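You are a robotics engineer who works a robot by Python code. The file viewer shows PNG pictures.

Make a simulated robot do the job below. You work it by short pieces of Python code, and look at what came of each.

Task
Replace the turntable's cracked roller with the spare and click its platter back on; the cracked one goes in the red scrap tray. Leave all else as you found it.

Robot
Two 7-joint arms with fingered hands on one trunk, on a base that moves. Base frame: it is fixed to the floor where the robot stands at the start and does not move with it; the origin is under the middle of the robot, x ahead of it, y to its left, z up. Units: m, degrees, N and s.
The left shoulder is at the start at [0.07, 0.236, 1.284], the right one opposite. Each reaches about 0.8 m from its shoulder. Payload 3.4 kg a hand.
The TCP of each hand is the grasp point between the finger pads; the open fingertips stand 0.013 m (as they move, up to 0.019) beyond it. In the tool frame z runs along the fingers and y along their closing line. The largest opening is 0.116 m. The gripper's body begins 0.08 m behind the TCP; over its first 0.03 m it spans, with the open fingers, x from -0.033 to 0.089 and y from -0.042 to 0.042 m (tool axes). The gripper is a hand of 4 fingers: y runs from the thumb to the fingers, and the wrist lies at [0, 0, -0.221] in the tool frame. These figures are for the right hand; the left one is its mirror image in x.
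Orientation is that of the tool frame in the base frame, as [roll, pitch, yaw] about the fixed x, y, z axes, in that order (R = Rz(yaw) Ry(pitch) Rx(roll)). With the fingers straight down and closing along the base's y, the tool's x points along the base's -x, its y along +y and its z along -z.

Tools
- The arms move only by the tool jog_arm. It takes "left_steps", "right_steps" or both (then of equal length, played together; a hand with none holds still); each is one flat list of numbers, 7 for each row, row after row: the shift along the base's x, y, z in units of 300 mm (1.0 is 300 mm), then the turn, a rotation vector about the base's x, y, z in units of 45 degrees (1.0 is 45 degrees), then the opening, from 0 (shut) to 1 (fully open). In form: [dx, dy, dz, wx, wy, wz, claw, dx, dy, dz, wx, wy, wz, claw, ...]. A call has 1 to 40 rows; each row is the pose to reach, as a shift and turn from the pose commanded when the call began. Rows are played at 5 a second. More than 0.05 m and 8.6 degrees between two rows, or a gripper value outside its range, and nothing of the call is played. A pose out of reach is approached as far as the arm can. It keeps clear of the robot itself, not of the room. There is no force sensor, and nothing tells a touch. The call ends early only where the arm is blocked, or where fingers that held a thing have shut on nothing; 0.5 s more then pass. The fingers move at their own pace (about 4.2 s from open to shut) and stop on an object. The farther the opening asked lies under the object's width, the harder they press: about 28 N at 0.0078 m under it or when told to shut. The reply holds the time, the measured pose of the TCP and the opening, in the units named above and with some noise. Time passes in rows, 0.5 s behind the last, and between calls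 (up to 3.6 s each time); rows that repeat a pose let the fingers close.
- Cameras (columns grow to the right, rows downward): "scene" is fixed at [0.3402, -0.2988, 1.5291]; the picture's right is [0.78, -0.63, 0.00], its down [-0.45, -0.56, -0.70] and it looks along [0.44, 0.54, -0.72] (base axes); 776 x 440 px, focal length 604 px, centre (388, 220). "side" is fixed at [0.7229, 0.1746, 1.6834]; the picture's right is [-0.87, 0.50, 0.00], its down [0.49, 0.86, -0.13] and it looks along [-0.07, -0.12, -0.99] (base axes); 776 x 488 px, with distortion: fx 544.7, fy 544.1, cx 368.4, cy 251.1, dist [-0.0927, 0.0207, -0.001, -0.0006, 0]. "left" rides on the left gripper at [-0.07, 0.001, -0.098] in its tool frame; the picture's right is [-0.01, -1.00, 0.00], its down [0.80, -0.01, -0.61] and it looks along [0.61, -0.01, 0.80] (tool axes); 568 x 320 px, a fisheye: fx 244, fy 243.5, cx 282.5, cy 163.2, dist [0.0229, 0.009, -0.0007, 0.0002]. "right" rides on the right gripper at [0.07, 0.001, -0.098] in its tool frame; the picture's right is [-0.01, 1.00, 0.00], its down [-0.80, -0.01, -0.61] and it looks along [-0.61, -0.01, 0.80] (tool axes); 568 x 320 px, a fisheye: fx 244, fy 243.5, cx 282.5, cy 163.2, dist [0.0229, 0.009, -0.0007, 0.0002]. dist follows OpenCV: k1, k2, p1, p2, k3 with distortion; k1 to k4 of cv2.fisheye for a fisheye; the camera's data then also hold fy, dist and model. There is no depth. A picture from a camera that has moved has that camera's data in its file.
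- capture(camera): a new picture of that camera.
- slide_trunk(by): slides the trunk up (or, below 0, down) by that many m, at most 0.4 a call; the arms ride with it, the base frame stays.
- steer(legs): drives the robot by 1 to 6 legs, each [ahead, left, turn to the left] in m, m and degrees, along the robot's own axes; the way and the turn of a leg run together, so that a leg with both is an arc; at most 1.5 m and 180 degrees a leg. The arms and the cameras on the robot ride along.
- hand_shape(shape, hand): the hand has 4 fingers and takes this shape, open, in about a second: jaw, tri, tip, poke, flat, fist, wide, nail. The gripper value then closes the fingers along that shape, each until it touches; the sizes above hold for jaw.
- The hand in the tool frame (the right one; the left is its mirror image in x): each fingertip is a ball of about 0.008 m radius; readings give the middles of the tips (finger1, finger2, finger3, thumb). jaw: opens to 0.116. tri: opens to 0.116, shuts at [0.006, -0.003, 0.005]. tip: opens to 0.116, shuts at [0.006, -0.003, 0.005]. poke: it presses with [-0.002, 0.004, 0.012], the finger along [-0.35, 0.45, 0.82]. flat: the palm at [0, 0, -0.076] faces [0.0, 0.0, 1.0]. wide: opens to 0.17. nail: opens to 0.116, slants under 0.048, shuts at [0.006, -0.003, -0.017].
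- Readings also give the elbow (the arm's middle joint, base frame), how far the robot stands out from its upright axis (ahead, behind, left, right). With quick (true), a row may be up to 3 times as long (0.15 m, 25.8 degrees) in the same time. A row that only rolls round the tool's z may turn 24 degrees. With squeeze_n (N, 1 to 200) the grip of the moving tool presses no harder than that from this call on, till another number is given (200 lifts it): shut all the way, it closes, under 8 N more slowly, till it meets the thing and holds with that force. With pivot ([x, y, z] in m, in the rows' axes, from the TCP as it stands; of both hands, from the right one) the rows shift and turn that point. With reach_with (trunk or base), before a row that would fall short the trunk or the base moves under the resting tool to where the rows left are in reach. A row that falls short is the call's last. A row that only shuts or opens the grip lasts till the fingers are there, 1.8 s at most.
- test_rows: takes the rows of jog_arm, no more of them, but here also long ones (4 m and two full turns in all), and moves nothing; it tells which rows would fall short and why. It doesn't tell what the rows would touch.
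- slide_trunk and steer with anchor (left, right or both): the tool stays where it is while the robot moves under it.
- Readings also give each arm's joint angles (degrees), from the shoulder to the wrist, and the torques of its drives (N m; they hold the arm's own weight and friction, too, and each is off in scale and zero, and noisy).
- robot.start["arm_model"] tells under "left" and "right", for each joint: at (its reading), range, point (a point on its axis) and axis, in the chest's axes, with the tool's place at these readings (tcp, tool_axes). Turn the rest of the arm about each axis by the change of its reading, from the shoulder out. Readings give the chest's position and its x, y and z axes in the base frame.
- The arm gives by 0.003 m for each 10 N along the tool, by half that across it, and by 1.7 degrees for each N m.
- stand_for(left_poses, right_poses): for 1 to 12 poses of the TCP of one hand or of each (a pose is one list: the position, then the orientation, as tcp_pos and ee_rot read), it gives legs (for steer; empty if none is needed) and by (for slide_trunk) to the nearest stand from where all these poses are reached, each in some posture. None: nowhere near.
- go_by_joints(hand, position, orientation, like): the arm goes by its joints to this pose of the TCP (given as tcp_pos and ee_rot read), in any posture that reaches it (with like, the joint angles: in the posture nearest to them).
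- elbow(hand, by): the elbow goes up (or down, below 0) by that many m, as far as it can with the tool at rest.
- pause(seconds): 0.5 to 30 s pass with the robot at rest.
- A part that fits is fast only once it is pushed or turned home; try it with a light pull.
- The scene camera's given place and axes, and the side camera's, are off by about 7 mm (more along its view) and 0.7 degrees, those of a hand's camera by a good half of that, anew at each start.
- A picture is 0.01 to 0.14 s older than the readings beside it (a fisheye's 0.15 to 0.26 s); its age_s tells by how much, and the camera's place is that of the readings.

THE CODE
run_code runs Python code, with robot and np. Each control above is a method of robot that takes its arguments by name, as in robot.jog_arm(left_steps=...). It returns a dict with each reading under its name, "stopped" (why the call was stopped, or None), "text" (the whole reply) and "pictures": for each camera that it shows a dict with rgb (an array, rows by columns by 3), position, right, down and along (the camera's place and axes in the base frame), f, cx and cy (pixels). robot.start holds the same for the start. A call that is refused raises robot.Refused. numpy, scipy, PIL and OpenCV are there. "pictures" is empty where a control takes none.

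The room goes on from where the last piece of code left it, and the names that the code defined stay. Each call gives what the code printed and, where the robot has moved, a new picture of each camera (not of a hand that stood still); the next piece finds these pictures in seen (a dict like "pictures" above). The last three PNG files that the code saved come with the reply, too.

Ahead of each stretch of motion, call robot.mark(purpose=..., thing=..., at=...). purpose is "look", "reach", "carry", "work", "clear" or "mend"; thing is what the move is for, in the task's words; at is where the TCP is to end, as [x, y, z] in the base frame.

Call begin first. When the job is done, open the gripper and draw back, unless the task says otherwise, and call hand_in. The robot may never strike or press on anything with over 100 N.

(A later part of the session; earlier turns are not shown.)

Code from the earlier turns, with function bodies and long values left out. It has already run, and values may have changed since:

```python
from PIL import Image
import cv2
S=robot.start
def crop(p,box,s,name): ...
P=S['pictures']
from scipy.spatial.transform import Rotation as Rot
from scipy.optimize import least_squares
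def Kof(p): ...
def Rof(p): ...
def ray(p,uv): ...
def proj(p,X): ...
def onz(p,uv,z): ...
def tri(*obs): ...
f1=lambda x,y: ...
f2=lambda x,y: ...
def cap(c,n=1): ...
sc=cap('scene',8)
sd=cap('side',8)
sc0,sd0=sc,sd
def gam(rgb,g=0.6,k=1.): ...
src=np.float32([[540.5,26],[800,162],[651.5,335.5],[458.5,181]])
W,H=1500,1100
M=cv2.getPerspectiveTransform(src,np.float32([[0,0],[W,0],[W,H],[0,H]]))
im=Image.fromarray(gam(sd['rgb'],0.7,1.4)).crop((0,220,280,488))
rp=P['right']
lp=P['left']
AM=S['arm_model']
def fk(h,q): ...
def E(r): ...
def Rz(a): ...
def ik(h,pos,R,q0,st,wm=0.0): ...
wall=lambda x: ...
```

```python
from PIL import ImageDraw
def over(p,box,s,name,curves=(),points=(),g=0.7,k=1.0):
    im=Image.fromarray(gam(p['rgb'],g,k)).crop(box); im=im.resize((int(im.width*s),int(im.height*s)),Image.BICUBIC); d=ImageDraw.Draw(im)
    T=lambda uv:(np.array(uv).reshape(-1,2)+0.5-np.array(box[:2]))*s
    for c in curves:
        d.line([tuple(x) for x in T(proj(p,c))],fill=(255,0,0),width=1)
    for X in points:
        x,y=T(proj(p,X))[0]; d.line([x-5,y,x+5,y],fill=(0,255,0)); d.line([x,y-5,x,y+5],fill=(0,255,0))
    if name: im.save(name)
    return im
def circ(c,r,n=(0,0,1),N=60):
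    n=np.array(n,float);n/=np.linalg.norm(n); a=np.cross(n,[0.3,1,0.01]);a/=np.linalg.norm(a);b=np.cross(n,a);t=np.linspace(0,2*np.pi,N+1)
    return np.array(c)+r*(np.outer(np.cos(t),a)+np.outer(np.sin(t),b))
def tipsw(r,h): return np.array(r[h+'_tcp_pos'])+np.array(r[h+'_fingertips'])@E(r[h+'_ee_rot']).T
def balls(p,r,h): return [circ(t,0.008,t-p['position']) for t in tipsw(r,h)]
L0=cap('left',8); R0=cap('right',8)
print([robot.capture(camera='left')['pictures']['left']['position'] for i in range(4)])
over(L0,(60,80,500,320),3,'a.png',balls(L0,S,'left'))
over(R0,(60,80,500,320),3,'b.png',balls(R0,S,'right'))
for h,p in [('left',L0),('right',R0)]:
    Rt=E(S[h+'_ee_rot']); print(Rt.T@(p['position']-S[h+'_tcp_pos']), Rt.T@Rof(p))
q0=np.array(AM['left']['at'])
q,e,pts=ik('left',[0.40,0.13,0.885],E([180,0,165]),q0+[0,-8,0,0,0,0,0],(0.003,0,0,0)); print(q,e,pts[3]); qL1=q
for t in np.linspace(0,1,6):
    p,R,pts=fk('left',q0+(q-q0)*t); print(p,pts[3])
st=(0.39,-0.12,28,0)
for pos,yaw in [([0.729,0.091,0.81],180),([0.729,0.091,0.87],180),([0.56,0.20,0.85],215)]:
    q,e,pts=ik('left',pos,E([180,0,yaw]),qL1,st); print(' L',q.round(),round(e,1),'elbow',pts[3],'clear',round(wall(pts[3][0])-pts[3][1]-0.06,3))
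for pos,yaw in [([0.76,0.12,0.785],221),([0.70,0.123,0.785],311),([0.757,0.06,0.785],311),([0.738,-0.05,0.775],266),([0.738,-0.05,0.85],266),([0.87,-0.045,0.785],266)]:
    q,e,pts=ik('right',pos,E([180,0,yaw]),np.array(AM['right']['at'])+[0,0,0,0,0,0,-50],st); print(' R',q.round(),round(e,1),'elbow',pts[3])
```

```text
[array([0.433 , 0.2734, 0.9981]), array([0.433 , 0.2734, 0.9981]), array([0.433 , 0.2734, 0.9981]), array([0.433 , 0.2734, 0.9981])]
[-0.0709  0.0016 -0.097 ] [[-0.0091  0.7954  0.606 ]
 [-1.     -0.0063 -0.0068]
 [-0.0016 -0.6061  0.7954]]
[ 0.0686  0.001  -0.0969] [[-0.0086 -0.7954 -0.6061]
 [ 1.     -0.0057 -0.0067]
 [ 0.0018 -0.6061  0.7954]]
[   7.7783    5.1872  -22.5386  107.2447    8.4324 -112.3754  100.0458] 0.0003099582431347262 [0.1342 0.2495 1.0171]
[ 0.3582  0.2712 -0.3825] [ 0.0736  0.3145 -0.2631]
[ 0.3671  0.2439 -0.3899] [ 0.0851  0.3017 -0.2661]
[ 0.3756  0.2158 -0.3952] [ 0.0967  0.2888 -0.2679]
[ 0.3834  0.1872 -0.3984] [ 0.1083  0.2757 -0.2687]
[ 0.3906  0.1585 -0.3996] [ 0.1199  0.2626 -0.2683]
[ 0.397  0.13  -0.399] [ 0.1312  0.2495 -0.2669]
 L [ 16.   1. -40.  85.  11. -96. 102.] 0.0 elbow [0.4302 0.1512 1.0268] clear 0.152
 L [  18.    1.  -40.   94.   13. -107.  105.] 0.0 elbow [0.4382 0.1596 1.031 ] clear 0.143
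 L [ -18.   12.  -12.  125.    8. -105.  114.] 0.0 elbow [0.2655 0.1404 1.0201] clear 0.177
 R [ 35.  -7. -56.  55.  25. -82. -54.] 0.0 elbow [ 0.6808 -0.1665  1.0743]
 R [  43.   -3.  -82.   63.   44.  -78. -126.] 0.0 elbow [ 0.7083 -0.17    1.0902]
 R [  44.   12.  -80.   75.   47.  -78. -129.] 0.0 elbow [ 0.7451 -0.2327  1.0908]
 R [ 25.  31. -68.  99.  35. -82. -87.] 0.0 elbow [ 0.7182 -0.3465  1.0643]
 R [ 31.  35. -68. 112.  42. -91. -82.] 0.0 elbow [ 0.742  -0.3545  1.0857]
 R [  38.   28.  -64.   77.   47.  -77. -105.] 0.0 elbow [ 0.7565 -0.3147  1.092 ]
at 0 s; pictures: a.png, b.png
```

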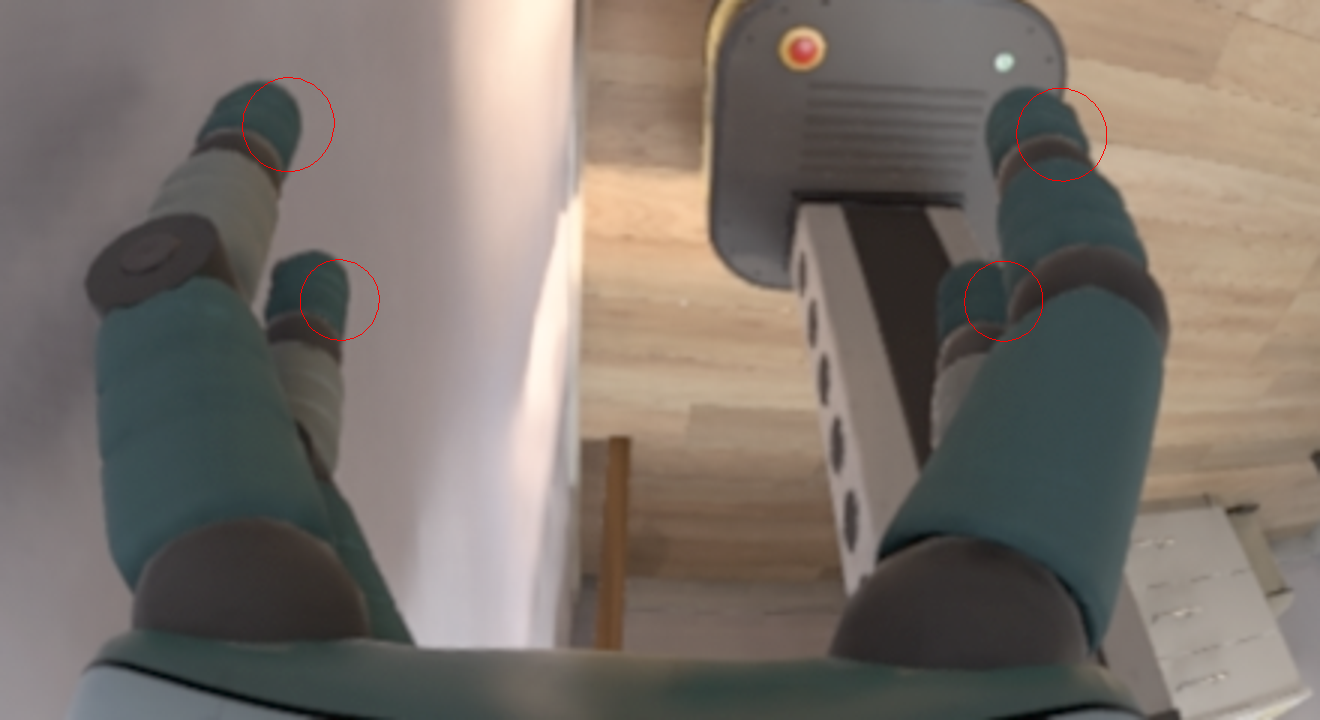

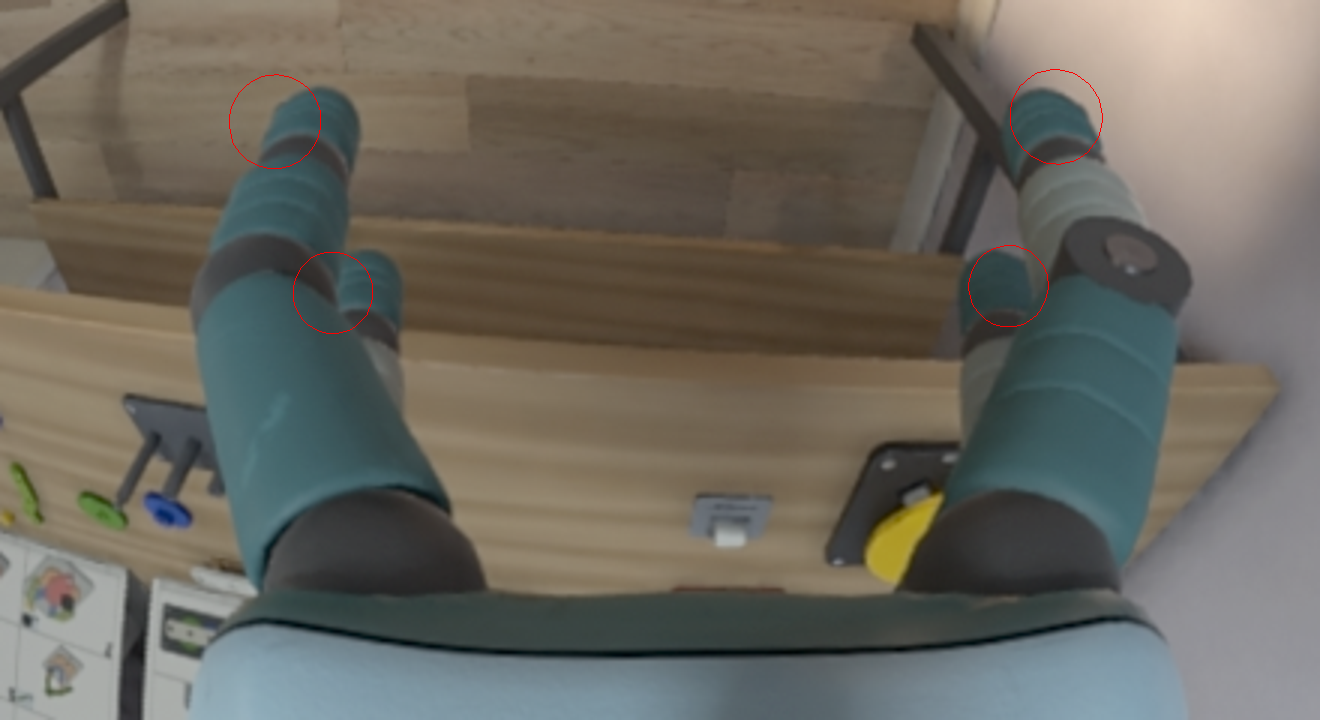

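```python
d=ray(rp,(63,112)); o=rp['position']; t=(np.array([0.5816,-0.9965])-o[:2])@d[:2]/(d[:2]@d[:2]); zs=(o+t*d)[2]; print('shelf',zs,onz(rp,(280,158),zs+0.03))
assert onz(rp,(280,158),zs+0.03)[0]>0.78
def show(r,hs=('left','right')):
    print('stopped:',r['stopped'],'t',r['time'],'base',r['robot x, y, heading'],'chest',r['chest position'])
    for h in hs: print(h,r[h+'_tcp_pos'],r[h+'_ee_rot'],'w',r[h+'_grip_width'],'\n  q',r[h+'_joint angles'],'tq',r[h+'_joint torques'],'elb',r[h+'_elbow'],'\n  tips',np.array(r[h+'_fingertips']).tolist())
robot.mark(purpose='reach',thing='platter',at=[0.682,0.183,0.885])
r=robot.go_by_joints(hand='left',position=[0.40,0.13,0.885],orientation=[180,0,160],like=[float(x) for x in qL1-[0,0,0,0,0,0,5]])
show(r)
if r['stopped'] is None and r['left_elbow'][1]<0.3:
    r=robot.steer(legs=[[0.35,-0.211,28]]); show(r); print(r['text'])
```

```text
shelf 0.29511051717467207 [ 0.8252 -0.1014  0.3251]
stopped: None t 1.2 base [0.0037, -0.0019, 0.0] chest [0.0026, 0.0002, 1.2852]
left [0.4004, 0.1302, 0.8847] [-179.9, 0.0, 160.0] w 0.1159 
  q [7.3, 4.1, -21.8, 107.4, 7.0, -112.5, 93.9] tq [7.13, -1.98, 0.19, 4.87, -0.09, 0.03, -0.02] elb [0.1308, 0.2437, 1.018] 
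  tips [[-0.0193, 0.0654, 0.0055], [0.0196, 0.0658, 0.0051], [0.0192, -0.0663, 0.0054], [-0.0188, -0.0664, 0.0051]]
right [0.4014, -0.0888, 0.9067] [-179.9, -0.1, -180.0] w 0.1158 
  q [39.9, 29.3, -62.5, 106.1, 48.6, -98.7, -27.3] tq [9.02, -0.06, 4.08, 2.77, 0.17, -0.19, -0.18] elb [0.242, -0.3472, 1.1005] 
  tips [[0.0187, 0.0655, 0.0053], [-0.0185, 0.0666, 0.0054], [-0.0184, -0.0657, 0.0044], [0.0191, -0.0662, 0.0048]]
stopped: None t 3.9 base [0.3769, -0.1159, 27.4] chest [0.3776, -0.1145, 1.2853]
left [0.6704, 0.1841, 0.8853] [180.0, 0.2, -172.5] w 0.1159 
  q [7.1, 4.1, -21.8, 107.6, 6.9, -112.4, 93.9] tq [7.03, -2.07, 0.58, 4.8, 0.03, 0.08, -0.01] elb [0.3808, 0.1618, 1.0162] 
  tips [[-0.0193, 0.0654, 0.0055], [0.0196, 0.0658, 0.0051], [0.0192, -0.0663, 0.0054], [-0.0188, -0.0664, 0.0051]]
right [0.7715, -0.0095, 0.9055] [-179.9, 0.1, -152.4] w 0.1158 
  q [39.8, 29.3, -62.5, 106.2, 48.6, -98.7, -27.3] tq [9.1, 0.44, 3.64, 2.96, 0.13, -0.12, -0.17] elb [0.7526, -0.3132, 1.1023] 
  tips [[0.0187, 0.0655, 0.0053], [-0.0185, 0.0666, 0.0054], [-0.0184, -0.0657, 0.0044], [0.0191, -0.0662, 0.0048]]
time: 3.9
left_tcp_pos: [0.6704, 0.1841, 0.8853]
left_ee_rot: [180.0, 0.2, -172.5]
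left_grip_width: 0.1159
left_shape: jaw
left_fingertips: [[-0.0193, 0.0654, 0.0055], [0.0196, 0.0658, 0.0051], [0.0192, -0.0663, 0.0054], [-0.0188, -0.0664, 0.0051]]
left_joint angles: [7.1, 4.1, -21.8, 107.6, 6.9, -112.4, 93.9]
left_joint torques: [7.03, -2.07, 0.58, 4.8, 0.03, 0.08, -0.01]
left_elbow: [0.3808, 0.1618, 1.0162]
right_tcp_pos: [0.7715, -0.0095, 0.9055]
right_ee_rot: [-179.9, 0.1, -152.4]
right_grip_width: 0.1158
right_shape: jaw
right_fingertips: [[0.0187, 0.0655, 0.0053], [-0.0185, 0.0666, 0.0054], [-0.0184, -0.0657, 0.0044], [0.0191, -0.0662, 0.0048]]
right_joint angles: [39.8, 29.3, -62.5, 106.2, 48.6, -98.7, -27.3]
right_joint torques: [9.1, 0.44, 3.64, 2.96, 0.13, -0.12, -0.17]
right_elbow: [0.7526, -0.3132, 1.1023]
trunk travel left (down, up): [-0.791, 0.149]
robot x, y, heading: [0.3769, -0.1159, 27.4]
stands out: [0.492, 0.263, 0.305, 0.416]
chest position: [0.3776, -0.1145, 1.2853]
chest axes: [[0.8873, 0.4611, -0.0004], [-0.4611, 0.8873, -0.0006], [0.0001, 0.0007, 1.0]]
at 4 s; pictures: scene, right, left, side
```

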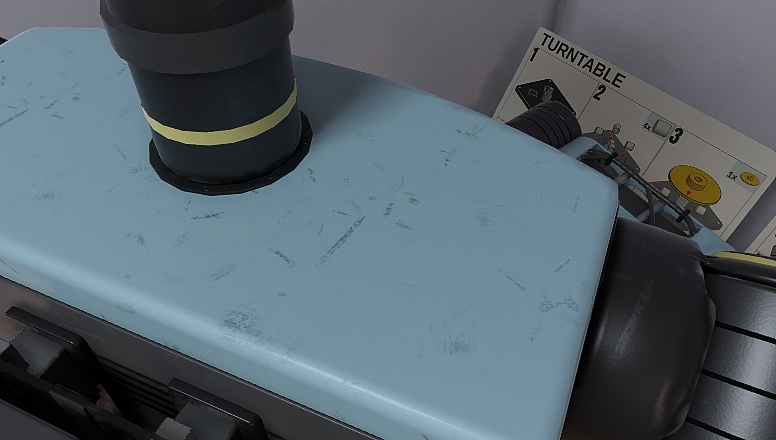

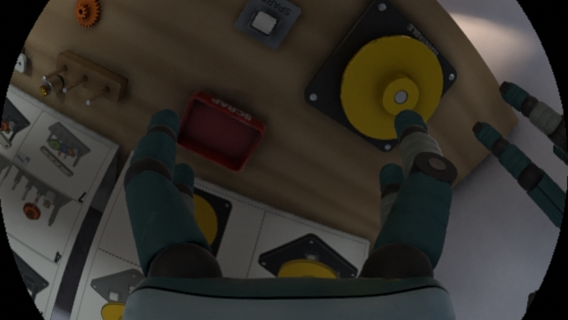

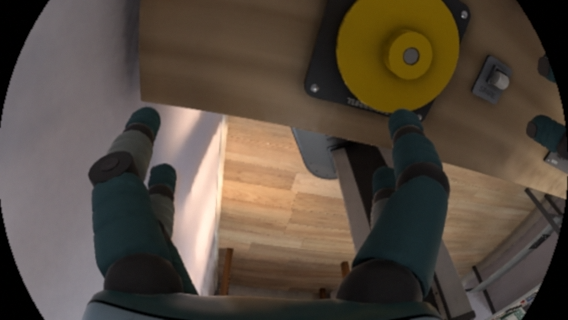

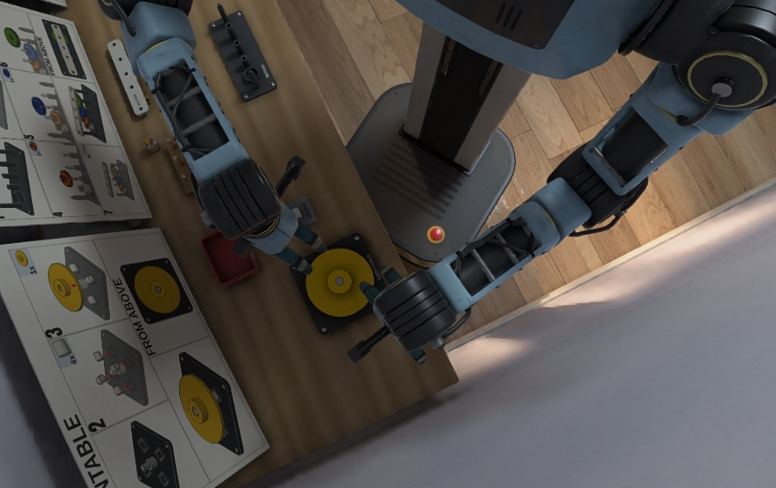

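```python
r1=r; L1=cap('left',8); R1=cap('right',8); sd1=cap('side',4)
over(R1,(220,0,480,170),5,'a.png',g=0.55)
over(L1,(290,0,540,140),5,'b.png',g=0.55)
over(R1,(160,70,290,190),7,'c.png',g=0.55)
```

```text
at 4 s; pictures: a.png, b.png, c.png
```

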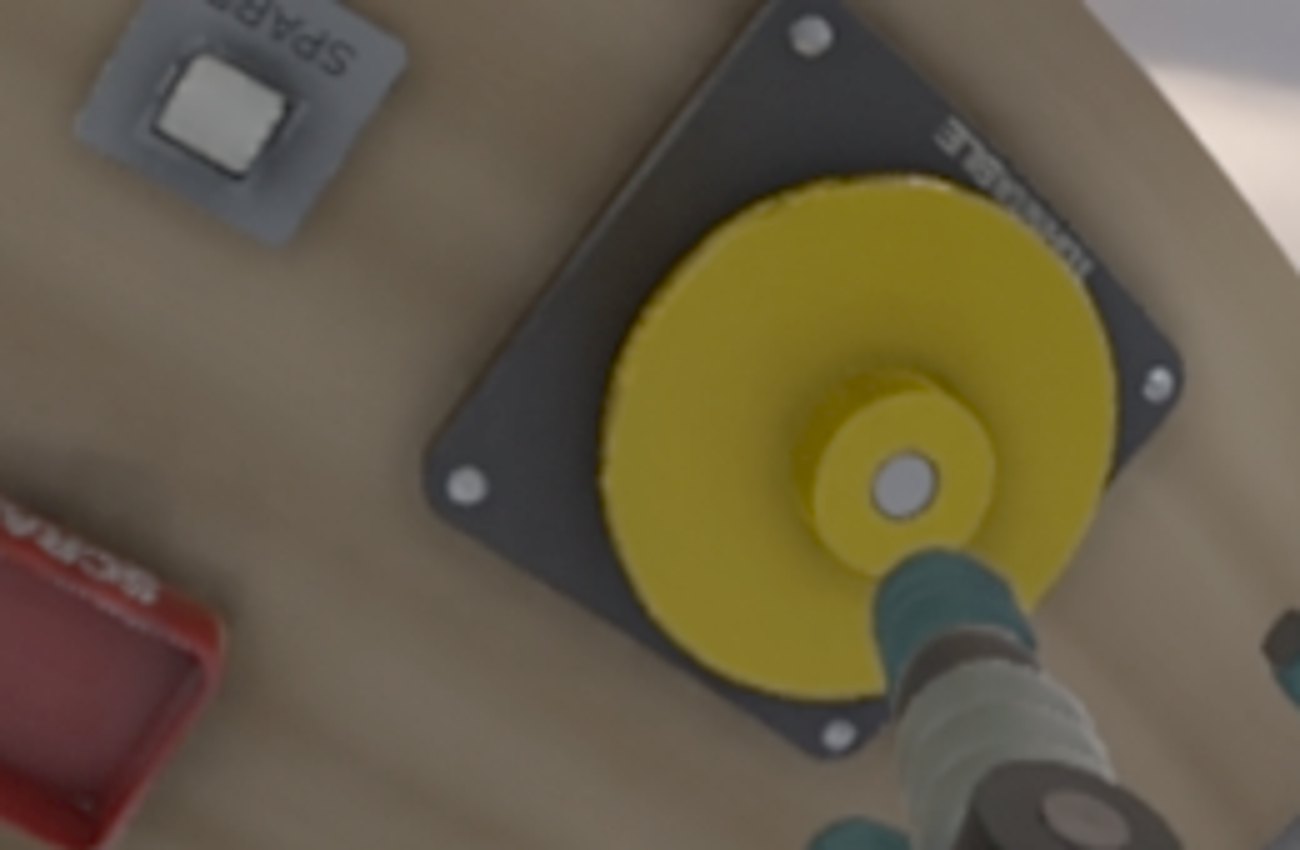

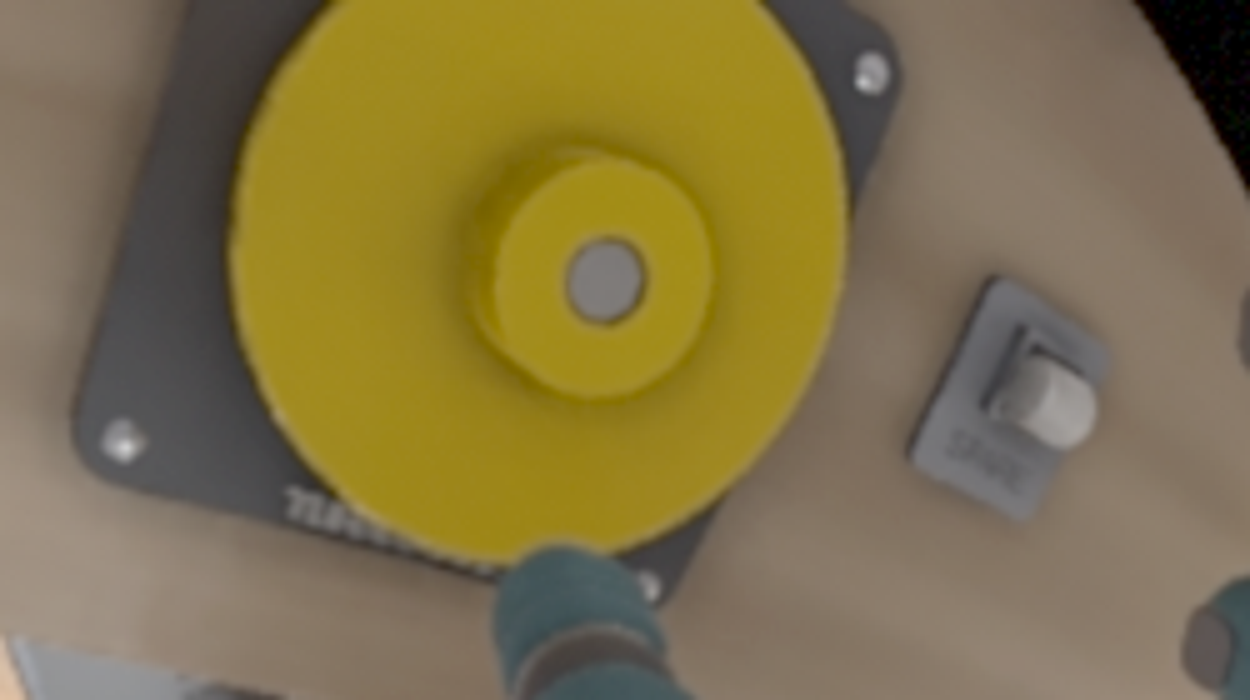

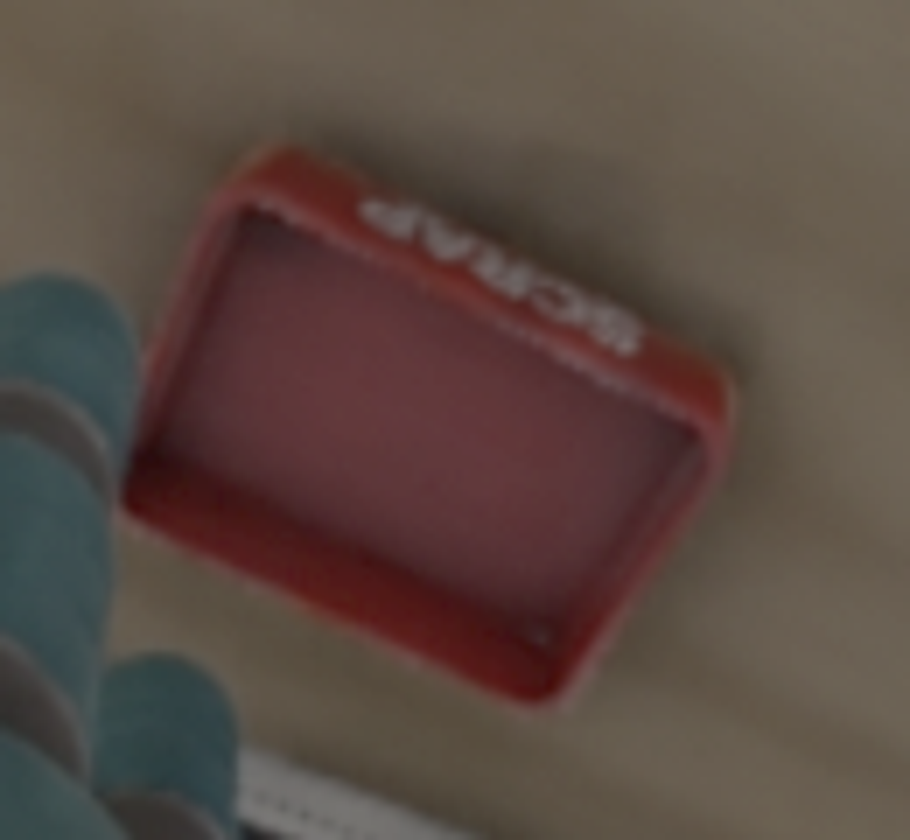

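```python
def cp(box,s): return lambda x,y:(box[0]+x/s-0.5,box[1]+y/s-0.5)
RC={'left':E(S['left_ee_rot']).T@Rof(L0),'right':E(S['right_ee_rot']).T@Rof(R0)}
TC={'left':np.array([-0.070,0.001,-0.098]),'right':np.array([0.070,0.001,-0.098])}
for h,p in [('left',L1),('right',R1)]:
    Rt=E(r1[h+'_ee_rot']); print(Rt.T@(p['position']-r1[h+'_tcp_pos']), np.degrees(cv2.Rodrigues(Rt.T@Rof(p)@RC[h].T)[0].ravel()))
rv=lambda v:cv2.Rodrigues(np.array(v,float))[0]
VIEWS={}; TIPS=[]
def addview(name,cam,p,obs,r=None,sig=0.0006):
    p=dict(p)
    if r is not None:
        p['position']=0.5*(p['position']+np.array(r[cam+'_tcp_pos'])+E(r[cam+'_ee_rot'])@TC[cam])
    VIEWS[name]=dict(cam=cam,p=p,obs=obs,sig=sig)
PT={'post':((347,239),(797,556)),'s_nl':((103,265),(1034,645)),'s_nr':((305,513),(885,339)),'s_fr':((587,339),(575,485)),'s_fl':((376,116),(721,797)),
'spare':((664,577),(578,219)),'spNL':((543,583),(688,256)),'spNR':((643,702),(628,130)),'spFR':((758,619),(505,190)),'spFL':((654,507),(562,311))}
addview('sc0','scene',sc0,{k:f1(*v[0]) for k,v in PT.items()})
addview('sd0','side',sd0,{k:f2(*v[1]) for k,v in PT.items()})
c=cp((220,0),5); addview('R1','right',R1,{'post':c(904,485),'s_nr':c(811,36),'s_fr':c(466,485),'s_fl':c(838,735),'s_nl':c(1158,384),'spare':c(221,114),'spNL':c(415,50),'spFL':c(281,254),'spFR':c(68,131)},r1)
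c=cp((290,0),5); addview('L1','left',L1,{'post':c(606,281),'s_nl':c(123,441),'s_fr':c(871,74),'spare':c(1048,402),'spNL':c(907,463),'spFL':c(997,270),'spFR':c(1116,353),'spNR':c(1026,526)},r1)
c=cp((60,80),3)
for X,uv in [((-0.019,0.066,0.005),(256,127)),((0.019,0.066,0.005),(310,290)),((-0.019,-0.066,0.005),(1031,131)),((0.019,-0.066,0.005),(976,299))]: TIPS.append(('left',np.array(X),c(*uv),1.0))
for X,uv in [((0.019,-0.066,0.005),(316,130)),((-0.019,-0.066,0.005),(365,287)),((0.019,0.066,0.005),(1046,131)),((-0.019,0.066,0.005),(997,287))]: TIPS.append(('right',np.array(X),c(*uv),1.0))
LM0={'spare':[0.738,-0.05,0.774],'spNL':[0.7123,-0.0233,0.762],'spNR':[0.7083,-0.0723,0.762],'spFR':[0.756,-0.075,0.762],'spFL':[0.759,-0.027,0.762]}
CAMS=['scene','side','left','right']
def setpose(p,pos,R):
    q=dict(p); q['position']=pos; q['right'],q['down'],q['along']=R.T; return q
def corr(p,cc,vv=None):
    R=Rof(p); pos=p['position']+R@cc[:3]; R=R@rv(cc[3:])
    if vv is not None: pos=pos+vv[:3]; R=rv(vv[3:])@R
    return setpose(p,pos,R)
def toolcam(h,cc=None): return corr(setpose(L0,TC[h],RC[h]),CC[h] if cc is None else cc)
def BA(verbose=True):
    global CC,TT,LM,VP
    vn=[k for k,v in VIEWS.items() if v['cam'] in('left','right')]; ln=list(LM0)
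    x0=np.r_[np.zeros(24),0.729,0.091,np.radians(-4.2),0.058,0.774,0.81,np.array([LM0[k] for k in ln]).ravel(),np.zeros(6*len(vn))]
    def un(x):
        cc={c:x[6*i:6*i+6] for i,c in enumerate(CAMS)}; tt=x[24:30]
        lm={k:x[30+3*i:33+3*i] for i,k in enumerate(ln)}; o=30+3*len(ln)
        B=Rz(np.degrees(tt[2]))
        for k,(a,b) in {'s_nl':(-1,1),'s_nr':(-1,-1),'s_fr':(1,-1),'s_fl':(1,1)}.items(): lm[k]=np.array([tt[0],tt[1],tt[4]])+B@[a*tt[3],b*tt[3],0]
        lm['post']=np.array([tt[0],tt[1],tt[5]])
        return cc,tt,lm,{k:x[o+6*i:o+6*i+6] for i,k in enumerate(vn)}
    def f(x,pr=False):
        cc,tt,lm,vv=un(x); res=[]
        for c in CAMS:
            s=np.array([.007,.007,.012,.012,.012,.012])*(1 if c in('scene','side') else 0.55); res.append(cc[c]/s)
        for k in vn: res.append(vv[k]/np.r_[[VIEWS[k]['sig']]*3,[0.0017]*3])
        for k,v in VIEWS.items():
            if not v['obs']: continue
            p=corr(v['p'],cc[v['cam']],vv.get(k)); ks=list(v['obs'])
            e=proj(p,np.array([lm[j] for j in ks]))-np.array([v['obs'][j] for j in ks])
            sg=np.array([0.8 if j.startswith('sp') or j.startswith('rol') else 0.35 for j in ks]); res.append((e/sg[:,None]).ravel())
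            if pr: print(k,{j:tuple(np.round(ee,1).tolist()) for j,ee in zip(ks,e)})
        for h in('left','right'):
            T=[t for t in TIPS if t[0]==h]
            e=proj(toolcam(h,cc[h]),np.array([t[1] for t in T]))-np.array([t[2] for t in T]); res.append((e/np.array([t[3] for t in T])[:,None]).ravel())
            if pr: print('tips',h,e.round(1).tolist())
        z=np.array([lm[k][2] for k in['spNL','spNR','spFR','spFL']]); res.append((z-z.mean())/0.0003)
        return np.concatenate(res)
    s=least_squares(f,x0,x_scale=0.001,loss='soft_l1',f_scale=2.0)
    CC,TT,LM,vv=un(s.x); f(s.x,verbose)
    sd_=np.sqrt(np.diag(np.linalg.inv(s.jac.T@s.jac)))
    VP={k:corr(v['p'],CC[v['cam']],vv.get(k)) for k,v in VIEWS.items()}
    print('cost',s.cost,'TT',TT,np.degrees(TT[2]),'sd',sd_[24:30])
    for i,c in enumerate(CAMS): print(c,CC[c][:3],np.degrees(CC[c][3:]),sd_[6*i:6*i+3])
    print({k:LM[k] for k in ln}); print({k:(v[:3]*1000).round(1) for k,v in vv.items()})
BA()
c=cp((290,0),5); cR=cp((220,0),5)
rimL=[c(230,240),c(270,410),c(360,515),c(480,564),c(700,516),c(800,395),c(847,230),c(820,80),c(280,65)]
rimR=[cR(600,460),cR(640,310),cR(760,200),cR(890,173),cR(1050,245),cR(1115,400),cR(1080,545),cR(830,699),cR(700,660),cR(630,580)]
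def fitcirc(obs,x0):
    f=lambda x:np.concatenate([np.linalg.norm(onz(p,uv,x[2])[:,:2]-x[:2],axis=1)-x[3] for p,uv in obs])*1000
    s=least_squares(f,x0,x_scale=0.001); return s.x,s.fun.round(1)
rim,e=fitcirc([(VP['L1'],rimL),(VP['R1'],rimR)],[0.729,0.09,0.795,0.056]); print(rim,e)
hub,e=fitcirc([(VP['L1'],[c(495,285),c(600,399),c(713,275),c(610,156),c(525,200),c(680,362)]),(VP['R1'],[cR(814,495),cR(915,389),cR(996,470),cR(845,418),cR(840,560)])],[0.729,0.09,0.81,0.019]); print(hub,e)
for n,k,b in [('a.png','R1',(220,0,480,170)),('b.png','L1',(290,0,540,140)),('c.png','sc0',(350,240,540,400))]:
    over(VP[k],b,5,n,[circ(rim[:3],rim[3]),circ(hub[:3],hub[3]),circ([hub[0],hub[1],rim[2]],hub[3])],list(LM.values()),g=0.55)
```

```text
[-0.0717  0.001  -0.0967] [-0.0685  0.1586  0.1601]
[ 0.0695  0.001  -0.0986] [-0.2742  0.0182  0.0909]
sc0 {'post': (0.0, 0.1), 's_nl': (0.0, 0.1), 's_nr': (0.0, -0.2), 's_fr': (0.1, 0.1), 's_fl': (-0.1, -0.0), 'spare': (0.0, 0.2), 'spNL': (-0.9, -0.2), 'spNR': (-0.1, -0.2), 'spFR': (0.2, 0.1), 'spFL': (0.3, -0.3)}
sd0 {'post': (0.2, 0.1), 's_nl': (-0.1, 0.2), 's_nr': (-0.1, -0.1), 's_fr': (0.1, 0.0), 's_fl': (-0.1, -0.1), 'spare': (0.2, 0.4), 'spNL': (-0.2, -0.7), 'spNR': (-0.0, -0.2), 'spFR': (-0.2, -0.3), 'spFL': (-0.2, 0.3)}
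R1 {'post': (-0.1, 0.1), 's_nr': (-0.1, -0.3), 's_fr': (0.1, 0.0), 's_fl': (0.2, -0.1), 's_nl': (-0.1, 0.2), 'spare': (0.0, -0.1), 'spNL': (-0.3, 0.1), 'spFL': (-0.0, -0.2), 'spFR': (-0.0, 0.4)}
L1 {'post': (0.0, 0.1), 's_nl': (-0.0, 0.0), 's_fr': (0.0, -0.1), 'spare': (0.2, -0.0), 'spNL': (-0.1, -0.3), 'spFL': (-0.1, 0.3), 'spFR': (-0.6, 0.4), 'spNR': (0.1, -0.0)}
tips left [[-0.1, -0.8], [0.5, 1.0], [-0.1, -0.5], [0.2, 0.3]]
tips right [[0.2, -0.6], [0.0, 0.7], [0.2, -0.8], [-0.2, 0.6]]
cost 10.463348867083722 TT [ 0.7239  0.0883 -0.0828  0.0579  0.7716  0.8061] -4.743790161276421 sd [0.0007 0.0006 0.0034 0.0003 0.0014 0.0012]
scene [-0.0007  0.0015  0.0108] [-0.3897  0.0023  0.1782] [0.0047 0.0048 0.0046]
side [ 0.0026  0.0006 -0.0025] [0.3053 0.116  0.7009] [0.0055 0.0054 0.0043]
left [ 0.0058 -0.001   0.0003] [-0.1664 -0.1238 -0.1835] [0.0008 0.0007 0.0005]
right [-0.0026 -0.0001 -0.0081] [-0.2049 -0.0196 -0.3135] [0.0008 0.0007 0.0006]
{'spare': array([ 0.7312, -0.0526,  0.7735]), 'spNL': array([ 0.7045, -0.0263,  0.7645]), 'spNR': array([ 0.7006, -0.0747,  0.7645]), 'spFR': array([ 0.748 , -0.0781,  0.7645]), 'spFL': array([ 0.7523, -0.03  ,  0.7645])}
{'R1': array([ 0.2, -0.1,  0. ]), 'L1': array([-0.2,  0.1, -0. ])}
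[0.7239 0.0881 0.7914 0.0572] [ 0.  -0.4 -0.3 -0.3  0.9 -0.8 -0.3  0.7  0.3 -0.3  1.   0.7 -0.2 -0.7  0.   0.8  0.3 -0.5 -0.9]
[0.7237 0.0884 0.8066 0.0194] [-0.4 -0.3 -0.2  0.4  0.   0.1 -0.5  0.1  0.3  0.4 -0. ]
at 4 s; pictures: a.png, b.png, c.png
```

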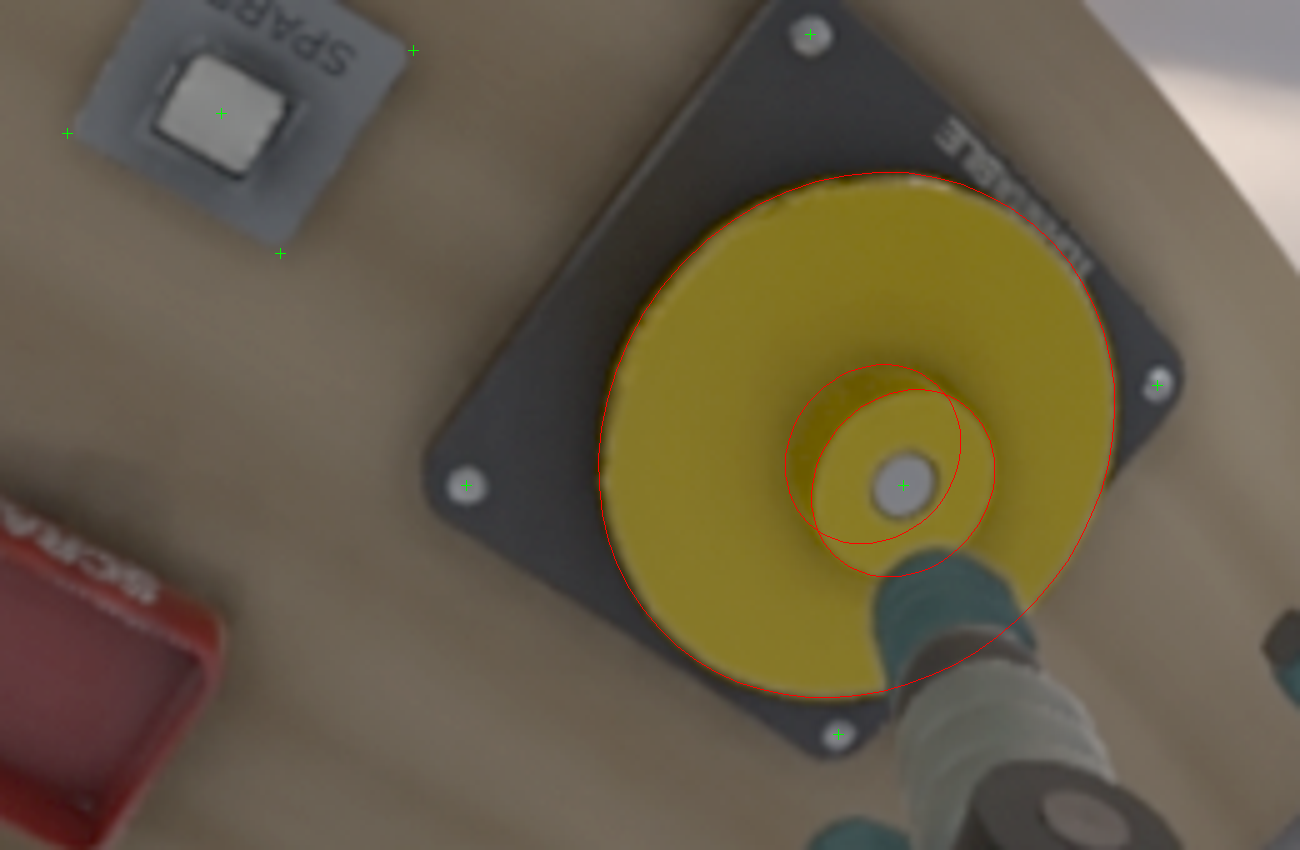

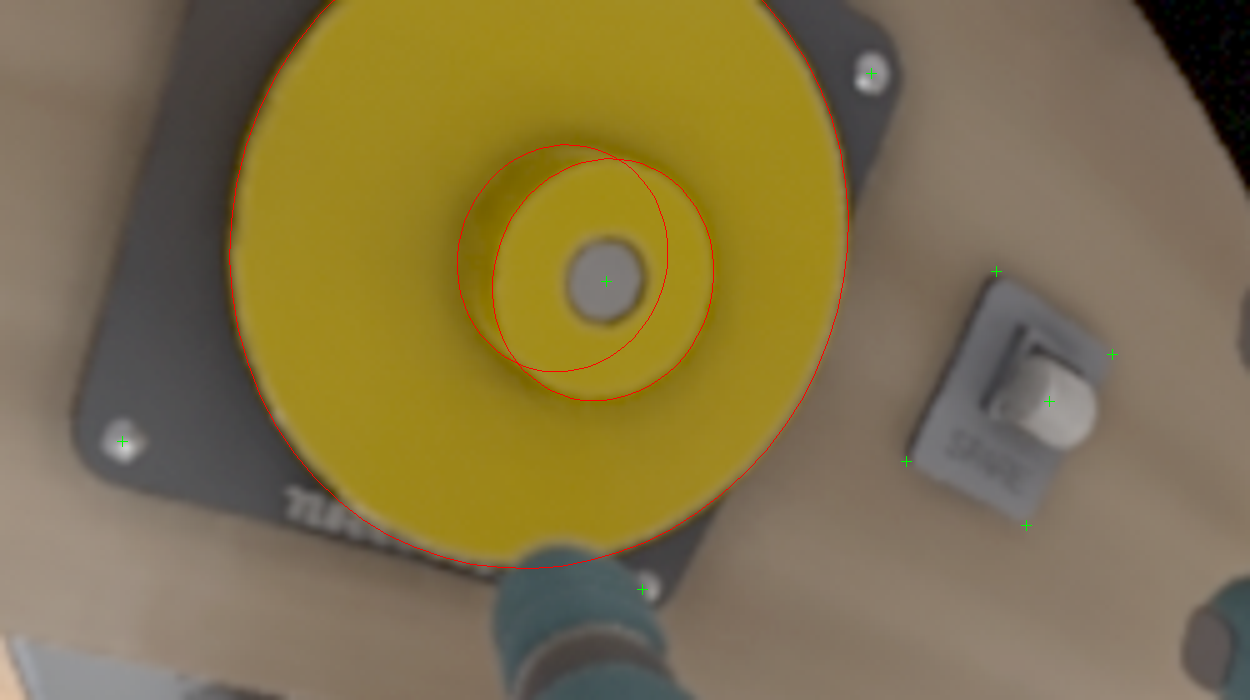

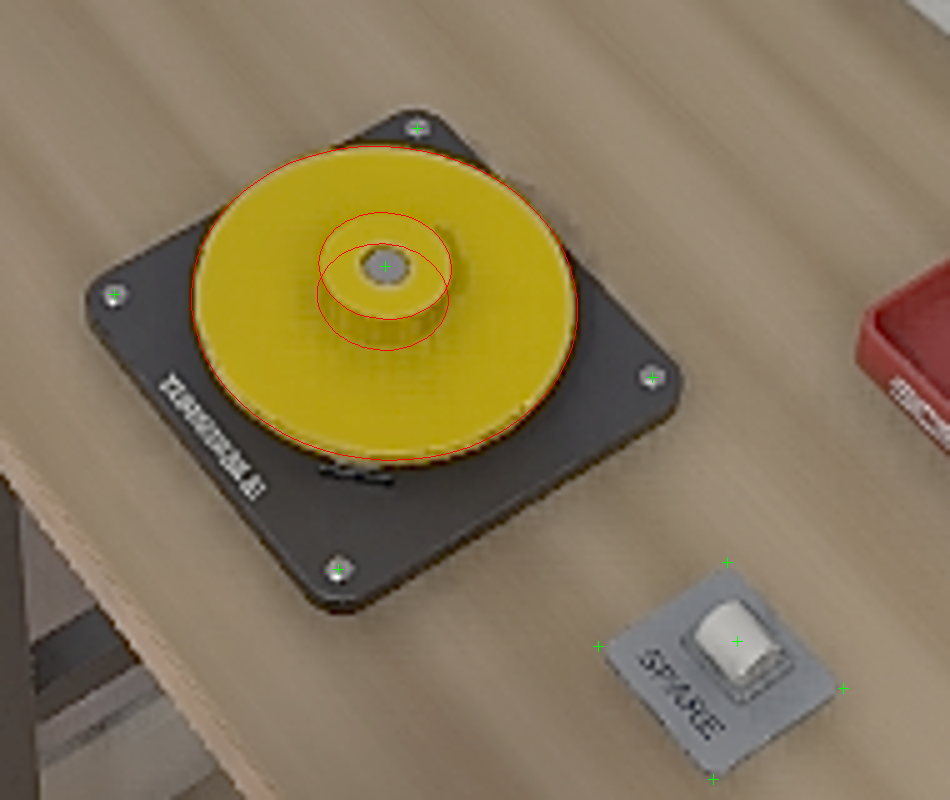

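```python
CMD={h:dict(p=np.array(r1[h+'_tcp_pos']),R=E([180,0,r1[h+'_ee_rot'][2]]),w=0.116) for h in('left','right')}
def mkrows(h,way,n,ease=True,smooth=0):
    # way: list of (pos,yaw or R,width[,weight]); timed by length
    c=CMD[h]; Ps=[c['p']]+[np.array(w[0],float) for w in way]
    Rs=[c['R']]+[E([180,0,w[1]]) if np.isscalar(w[1]) else w[1] for w in way]; Ws=[c['w']]+[w[2] for w in way]
    V=np.array([np.r_[p-c['p'],Rot.from_matrix(R@c['R'].T).as_rotvec(),w] for p,R,w in zip(Ps,Rs,Ws)])
    dl=[max(np.linalg.norm(V[i+1,:3]-V[i,:3]),np.linalg.norm(V[i+1,3:6]-V[i,3:6])*0.12,1e-5)*(way[i][3] if len(way[i])>3 else 1) for i in range(len(way))]
    s=np.r_[0,np.cumsum(dl)]/sum(dl); u=np.arange(1,n+1)/n
    if ease: u=0.3*u+0.7*(3*u**2-2*u**3)
    out=[]
    for x in u:
        hw=min(smooth,x,1-x); xs=np.linspace(x-hw,x+hw,11)
        out.append([np.interp(xs,s,V[:,j]).mean() for j in range(7)])
    out=np.array(out); out[:,:3]/=0.3; out[:,3:6]/=np.pi/4; out[:,6]=np.clip(out[:,6]/0.116,0,1)
    return out,dict(p=Ps[-1],R=Rs[-1],w=Ws[-1])
LOG=[]
def move(left=None,right=None,n=8,test=False,ease=True,smooth=0,**kw):
    a={};new={}
    for h,w in(('left',left),('right',right)):
        if w: rows,new[h]=mkrows(h,w,n,ease,smooth); a[h+'_steps']=[float(x) for x in rows.ravel()]
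    if test: t=robot.test_rows(**a)['text']; print(t); return t
    r=robot.jog_arm(**a,**kw); CMD.update(new); show(r,tuple(new)); LOG.append(r)
    for h in new: print(h,'meas-cmd mm',((np.array(r[h+'_tcp_pos'])-CMD[h]['p'])*1000).round(1))
    ex=[l for l in r['text'].split('\n') if not l.startswith(('left_','right_','time','trunk t','robot x','stands','chest'))]
    if ex: print(ex)
    return r
HUB=np.array([0.7239,0.0883])
Lw=[([0.70,0.13,0.872],184,0.085),([*HUB,0.836],180,0.048)]; Rw=[([0.745,-0.08,0.875],250,0.048)]
t=move(Lw,Rw,12,test=True,smooth=0.2)
```

```text
every row is in reach
left fingertips at the last pose, as now bent (base frame): [[0.744, 0.154, 0.831], [0.706, 0.154, 0.83], [0.706, 0.022, 0.83], [0.744, 0.022, 0.83]]
right fingertips at the last pose, as now bent (base frame): [[0.678, -0.075, 0.87], [0.691, -0.04, 0.87], [0.815, -0.085, 0.87], [0.802, -0.121, 0.87]]
at 4 s; pictures: scene, side
```

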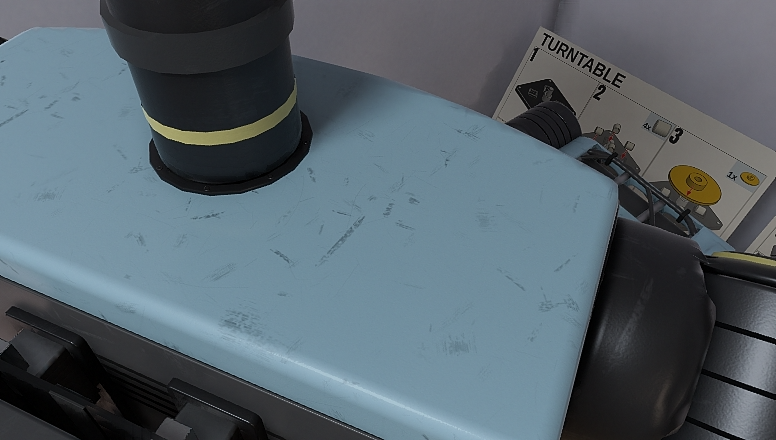

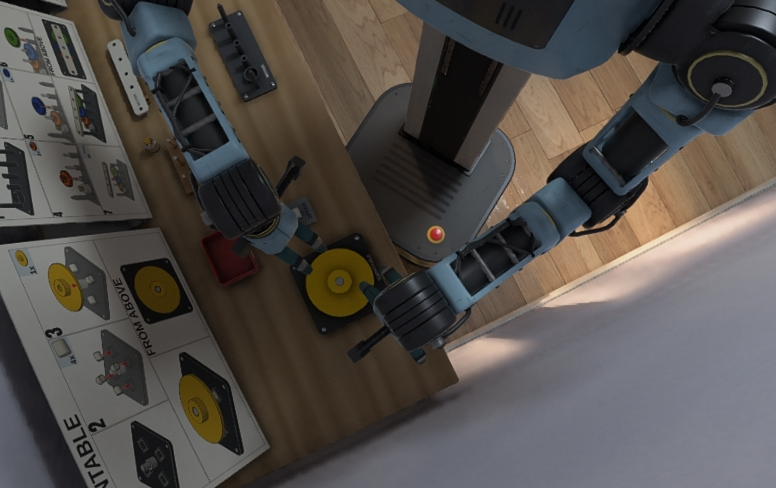

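```python
robot.mark(purpose='reach',thing='platter',at=[float(HUB[0]),float(HUB[1]),0.836])
r=robot.hand_shape(shape='tip',hand='right'); show(r,('right',)); rtip=r; R1b=cap('right',4)
Rw=[([0.732,-0.08,0.875],268,0.048)]
r2=move(Lw,Rw,13,smooth=0.2)
L2=cap('left',8); R2=cap('right',8)
over(L2,(160,0,400,210),5,'a.png',g=0.55); over(R2,(170,50,400,280),5,'b.png',g=0.55)
```

```text
stopped: None t 4.8 base [0.377, -0.1159, 27.4] chest [0.3795, -0.114, 1.2847]
right [0.7747, -0.0086, 0.905] [180.0, 0.0, -152.4] w 0.1158 
  q [39.9, 29.2, -62.5, 106.0, 48.6, -98.6, -27.4] tq [8.85, 0.5, 3.81, 3.22, 0.1, -0.28, -0.22] elb [0.7526, -0.3132, 1.1023] 
  tips [[0.0187, 0.0655, 0.0053], [-0.0185, 0.0666, 0.0054], [-0.0184, -0.0657, 0.0044], [0.0191, -0.0662, 0.0048]]
stopped: None t 8.7 base [0.377, -0.1159, 27.4] chest [0.3789, -0.1159, 1.2851]
left [0.725, 0.0872, 0.8343] [-179.9, -0.1, -180.0] w 0.047 
  q [11.8, -6.5, -33.2, 88.0, 1.1, -101.4, 96.5] tq [6.63, -3.98, -0.13, 5.33, -0.03, -0.08, 0.02] elb [0.4221, 0.1229, 1.026] 
  tips [[-0.0188, 0.0319, 0.0057], [0.019, 0.031, 0.0048], [0.019, -0.0318, 0.005], [-0.0187, -0.0323, 0.0054]]
right [0.7347, -0.0787, 0.8745] [179.9, 0.2, -92.1] w 0.0483 
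  q [39.8, 45.4, -74.7, 120.2, 49.5, -87.6, -79.6] tq [7.0, 2.02, 3.61, 3.21, 0.08, -0.26, -0.23] elb [0.7518, -0.3847, 1.126] 
  tips [[0.0191, 0.0322, 0.0045], [-0.0193, 0.0316, 0.0038], [-0.0191, -0.0317, 0.0051], [0.0188, -0.0321, 0.0044]]
left meas-cmd mm [ 1.1 -1.1 -1.7]
right meas-cmd mm [ 2.7  1.3 -0.5]
["left joints allow a turn about the tool's z of: [310.0, -10.0]", "right joints allow a turn about the tool's z of: [310.0, -100.0]"]
at 9 s; pictures: scene, right, left, side, a.png, b.png
```

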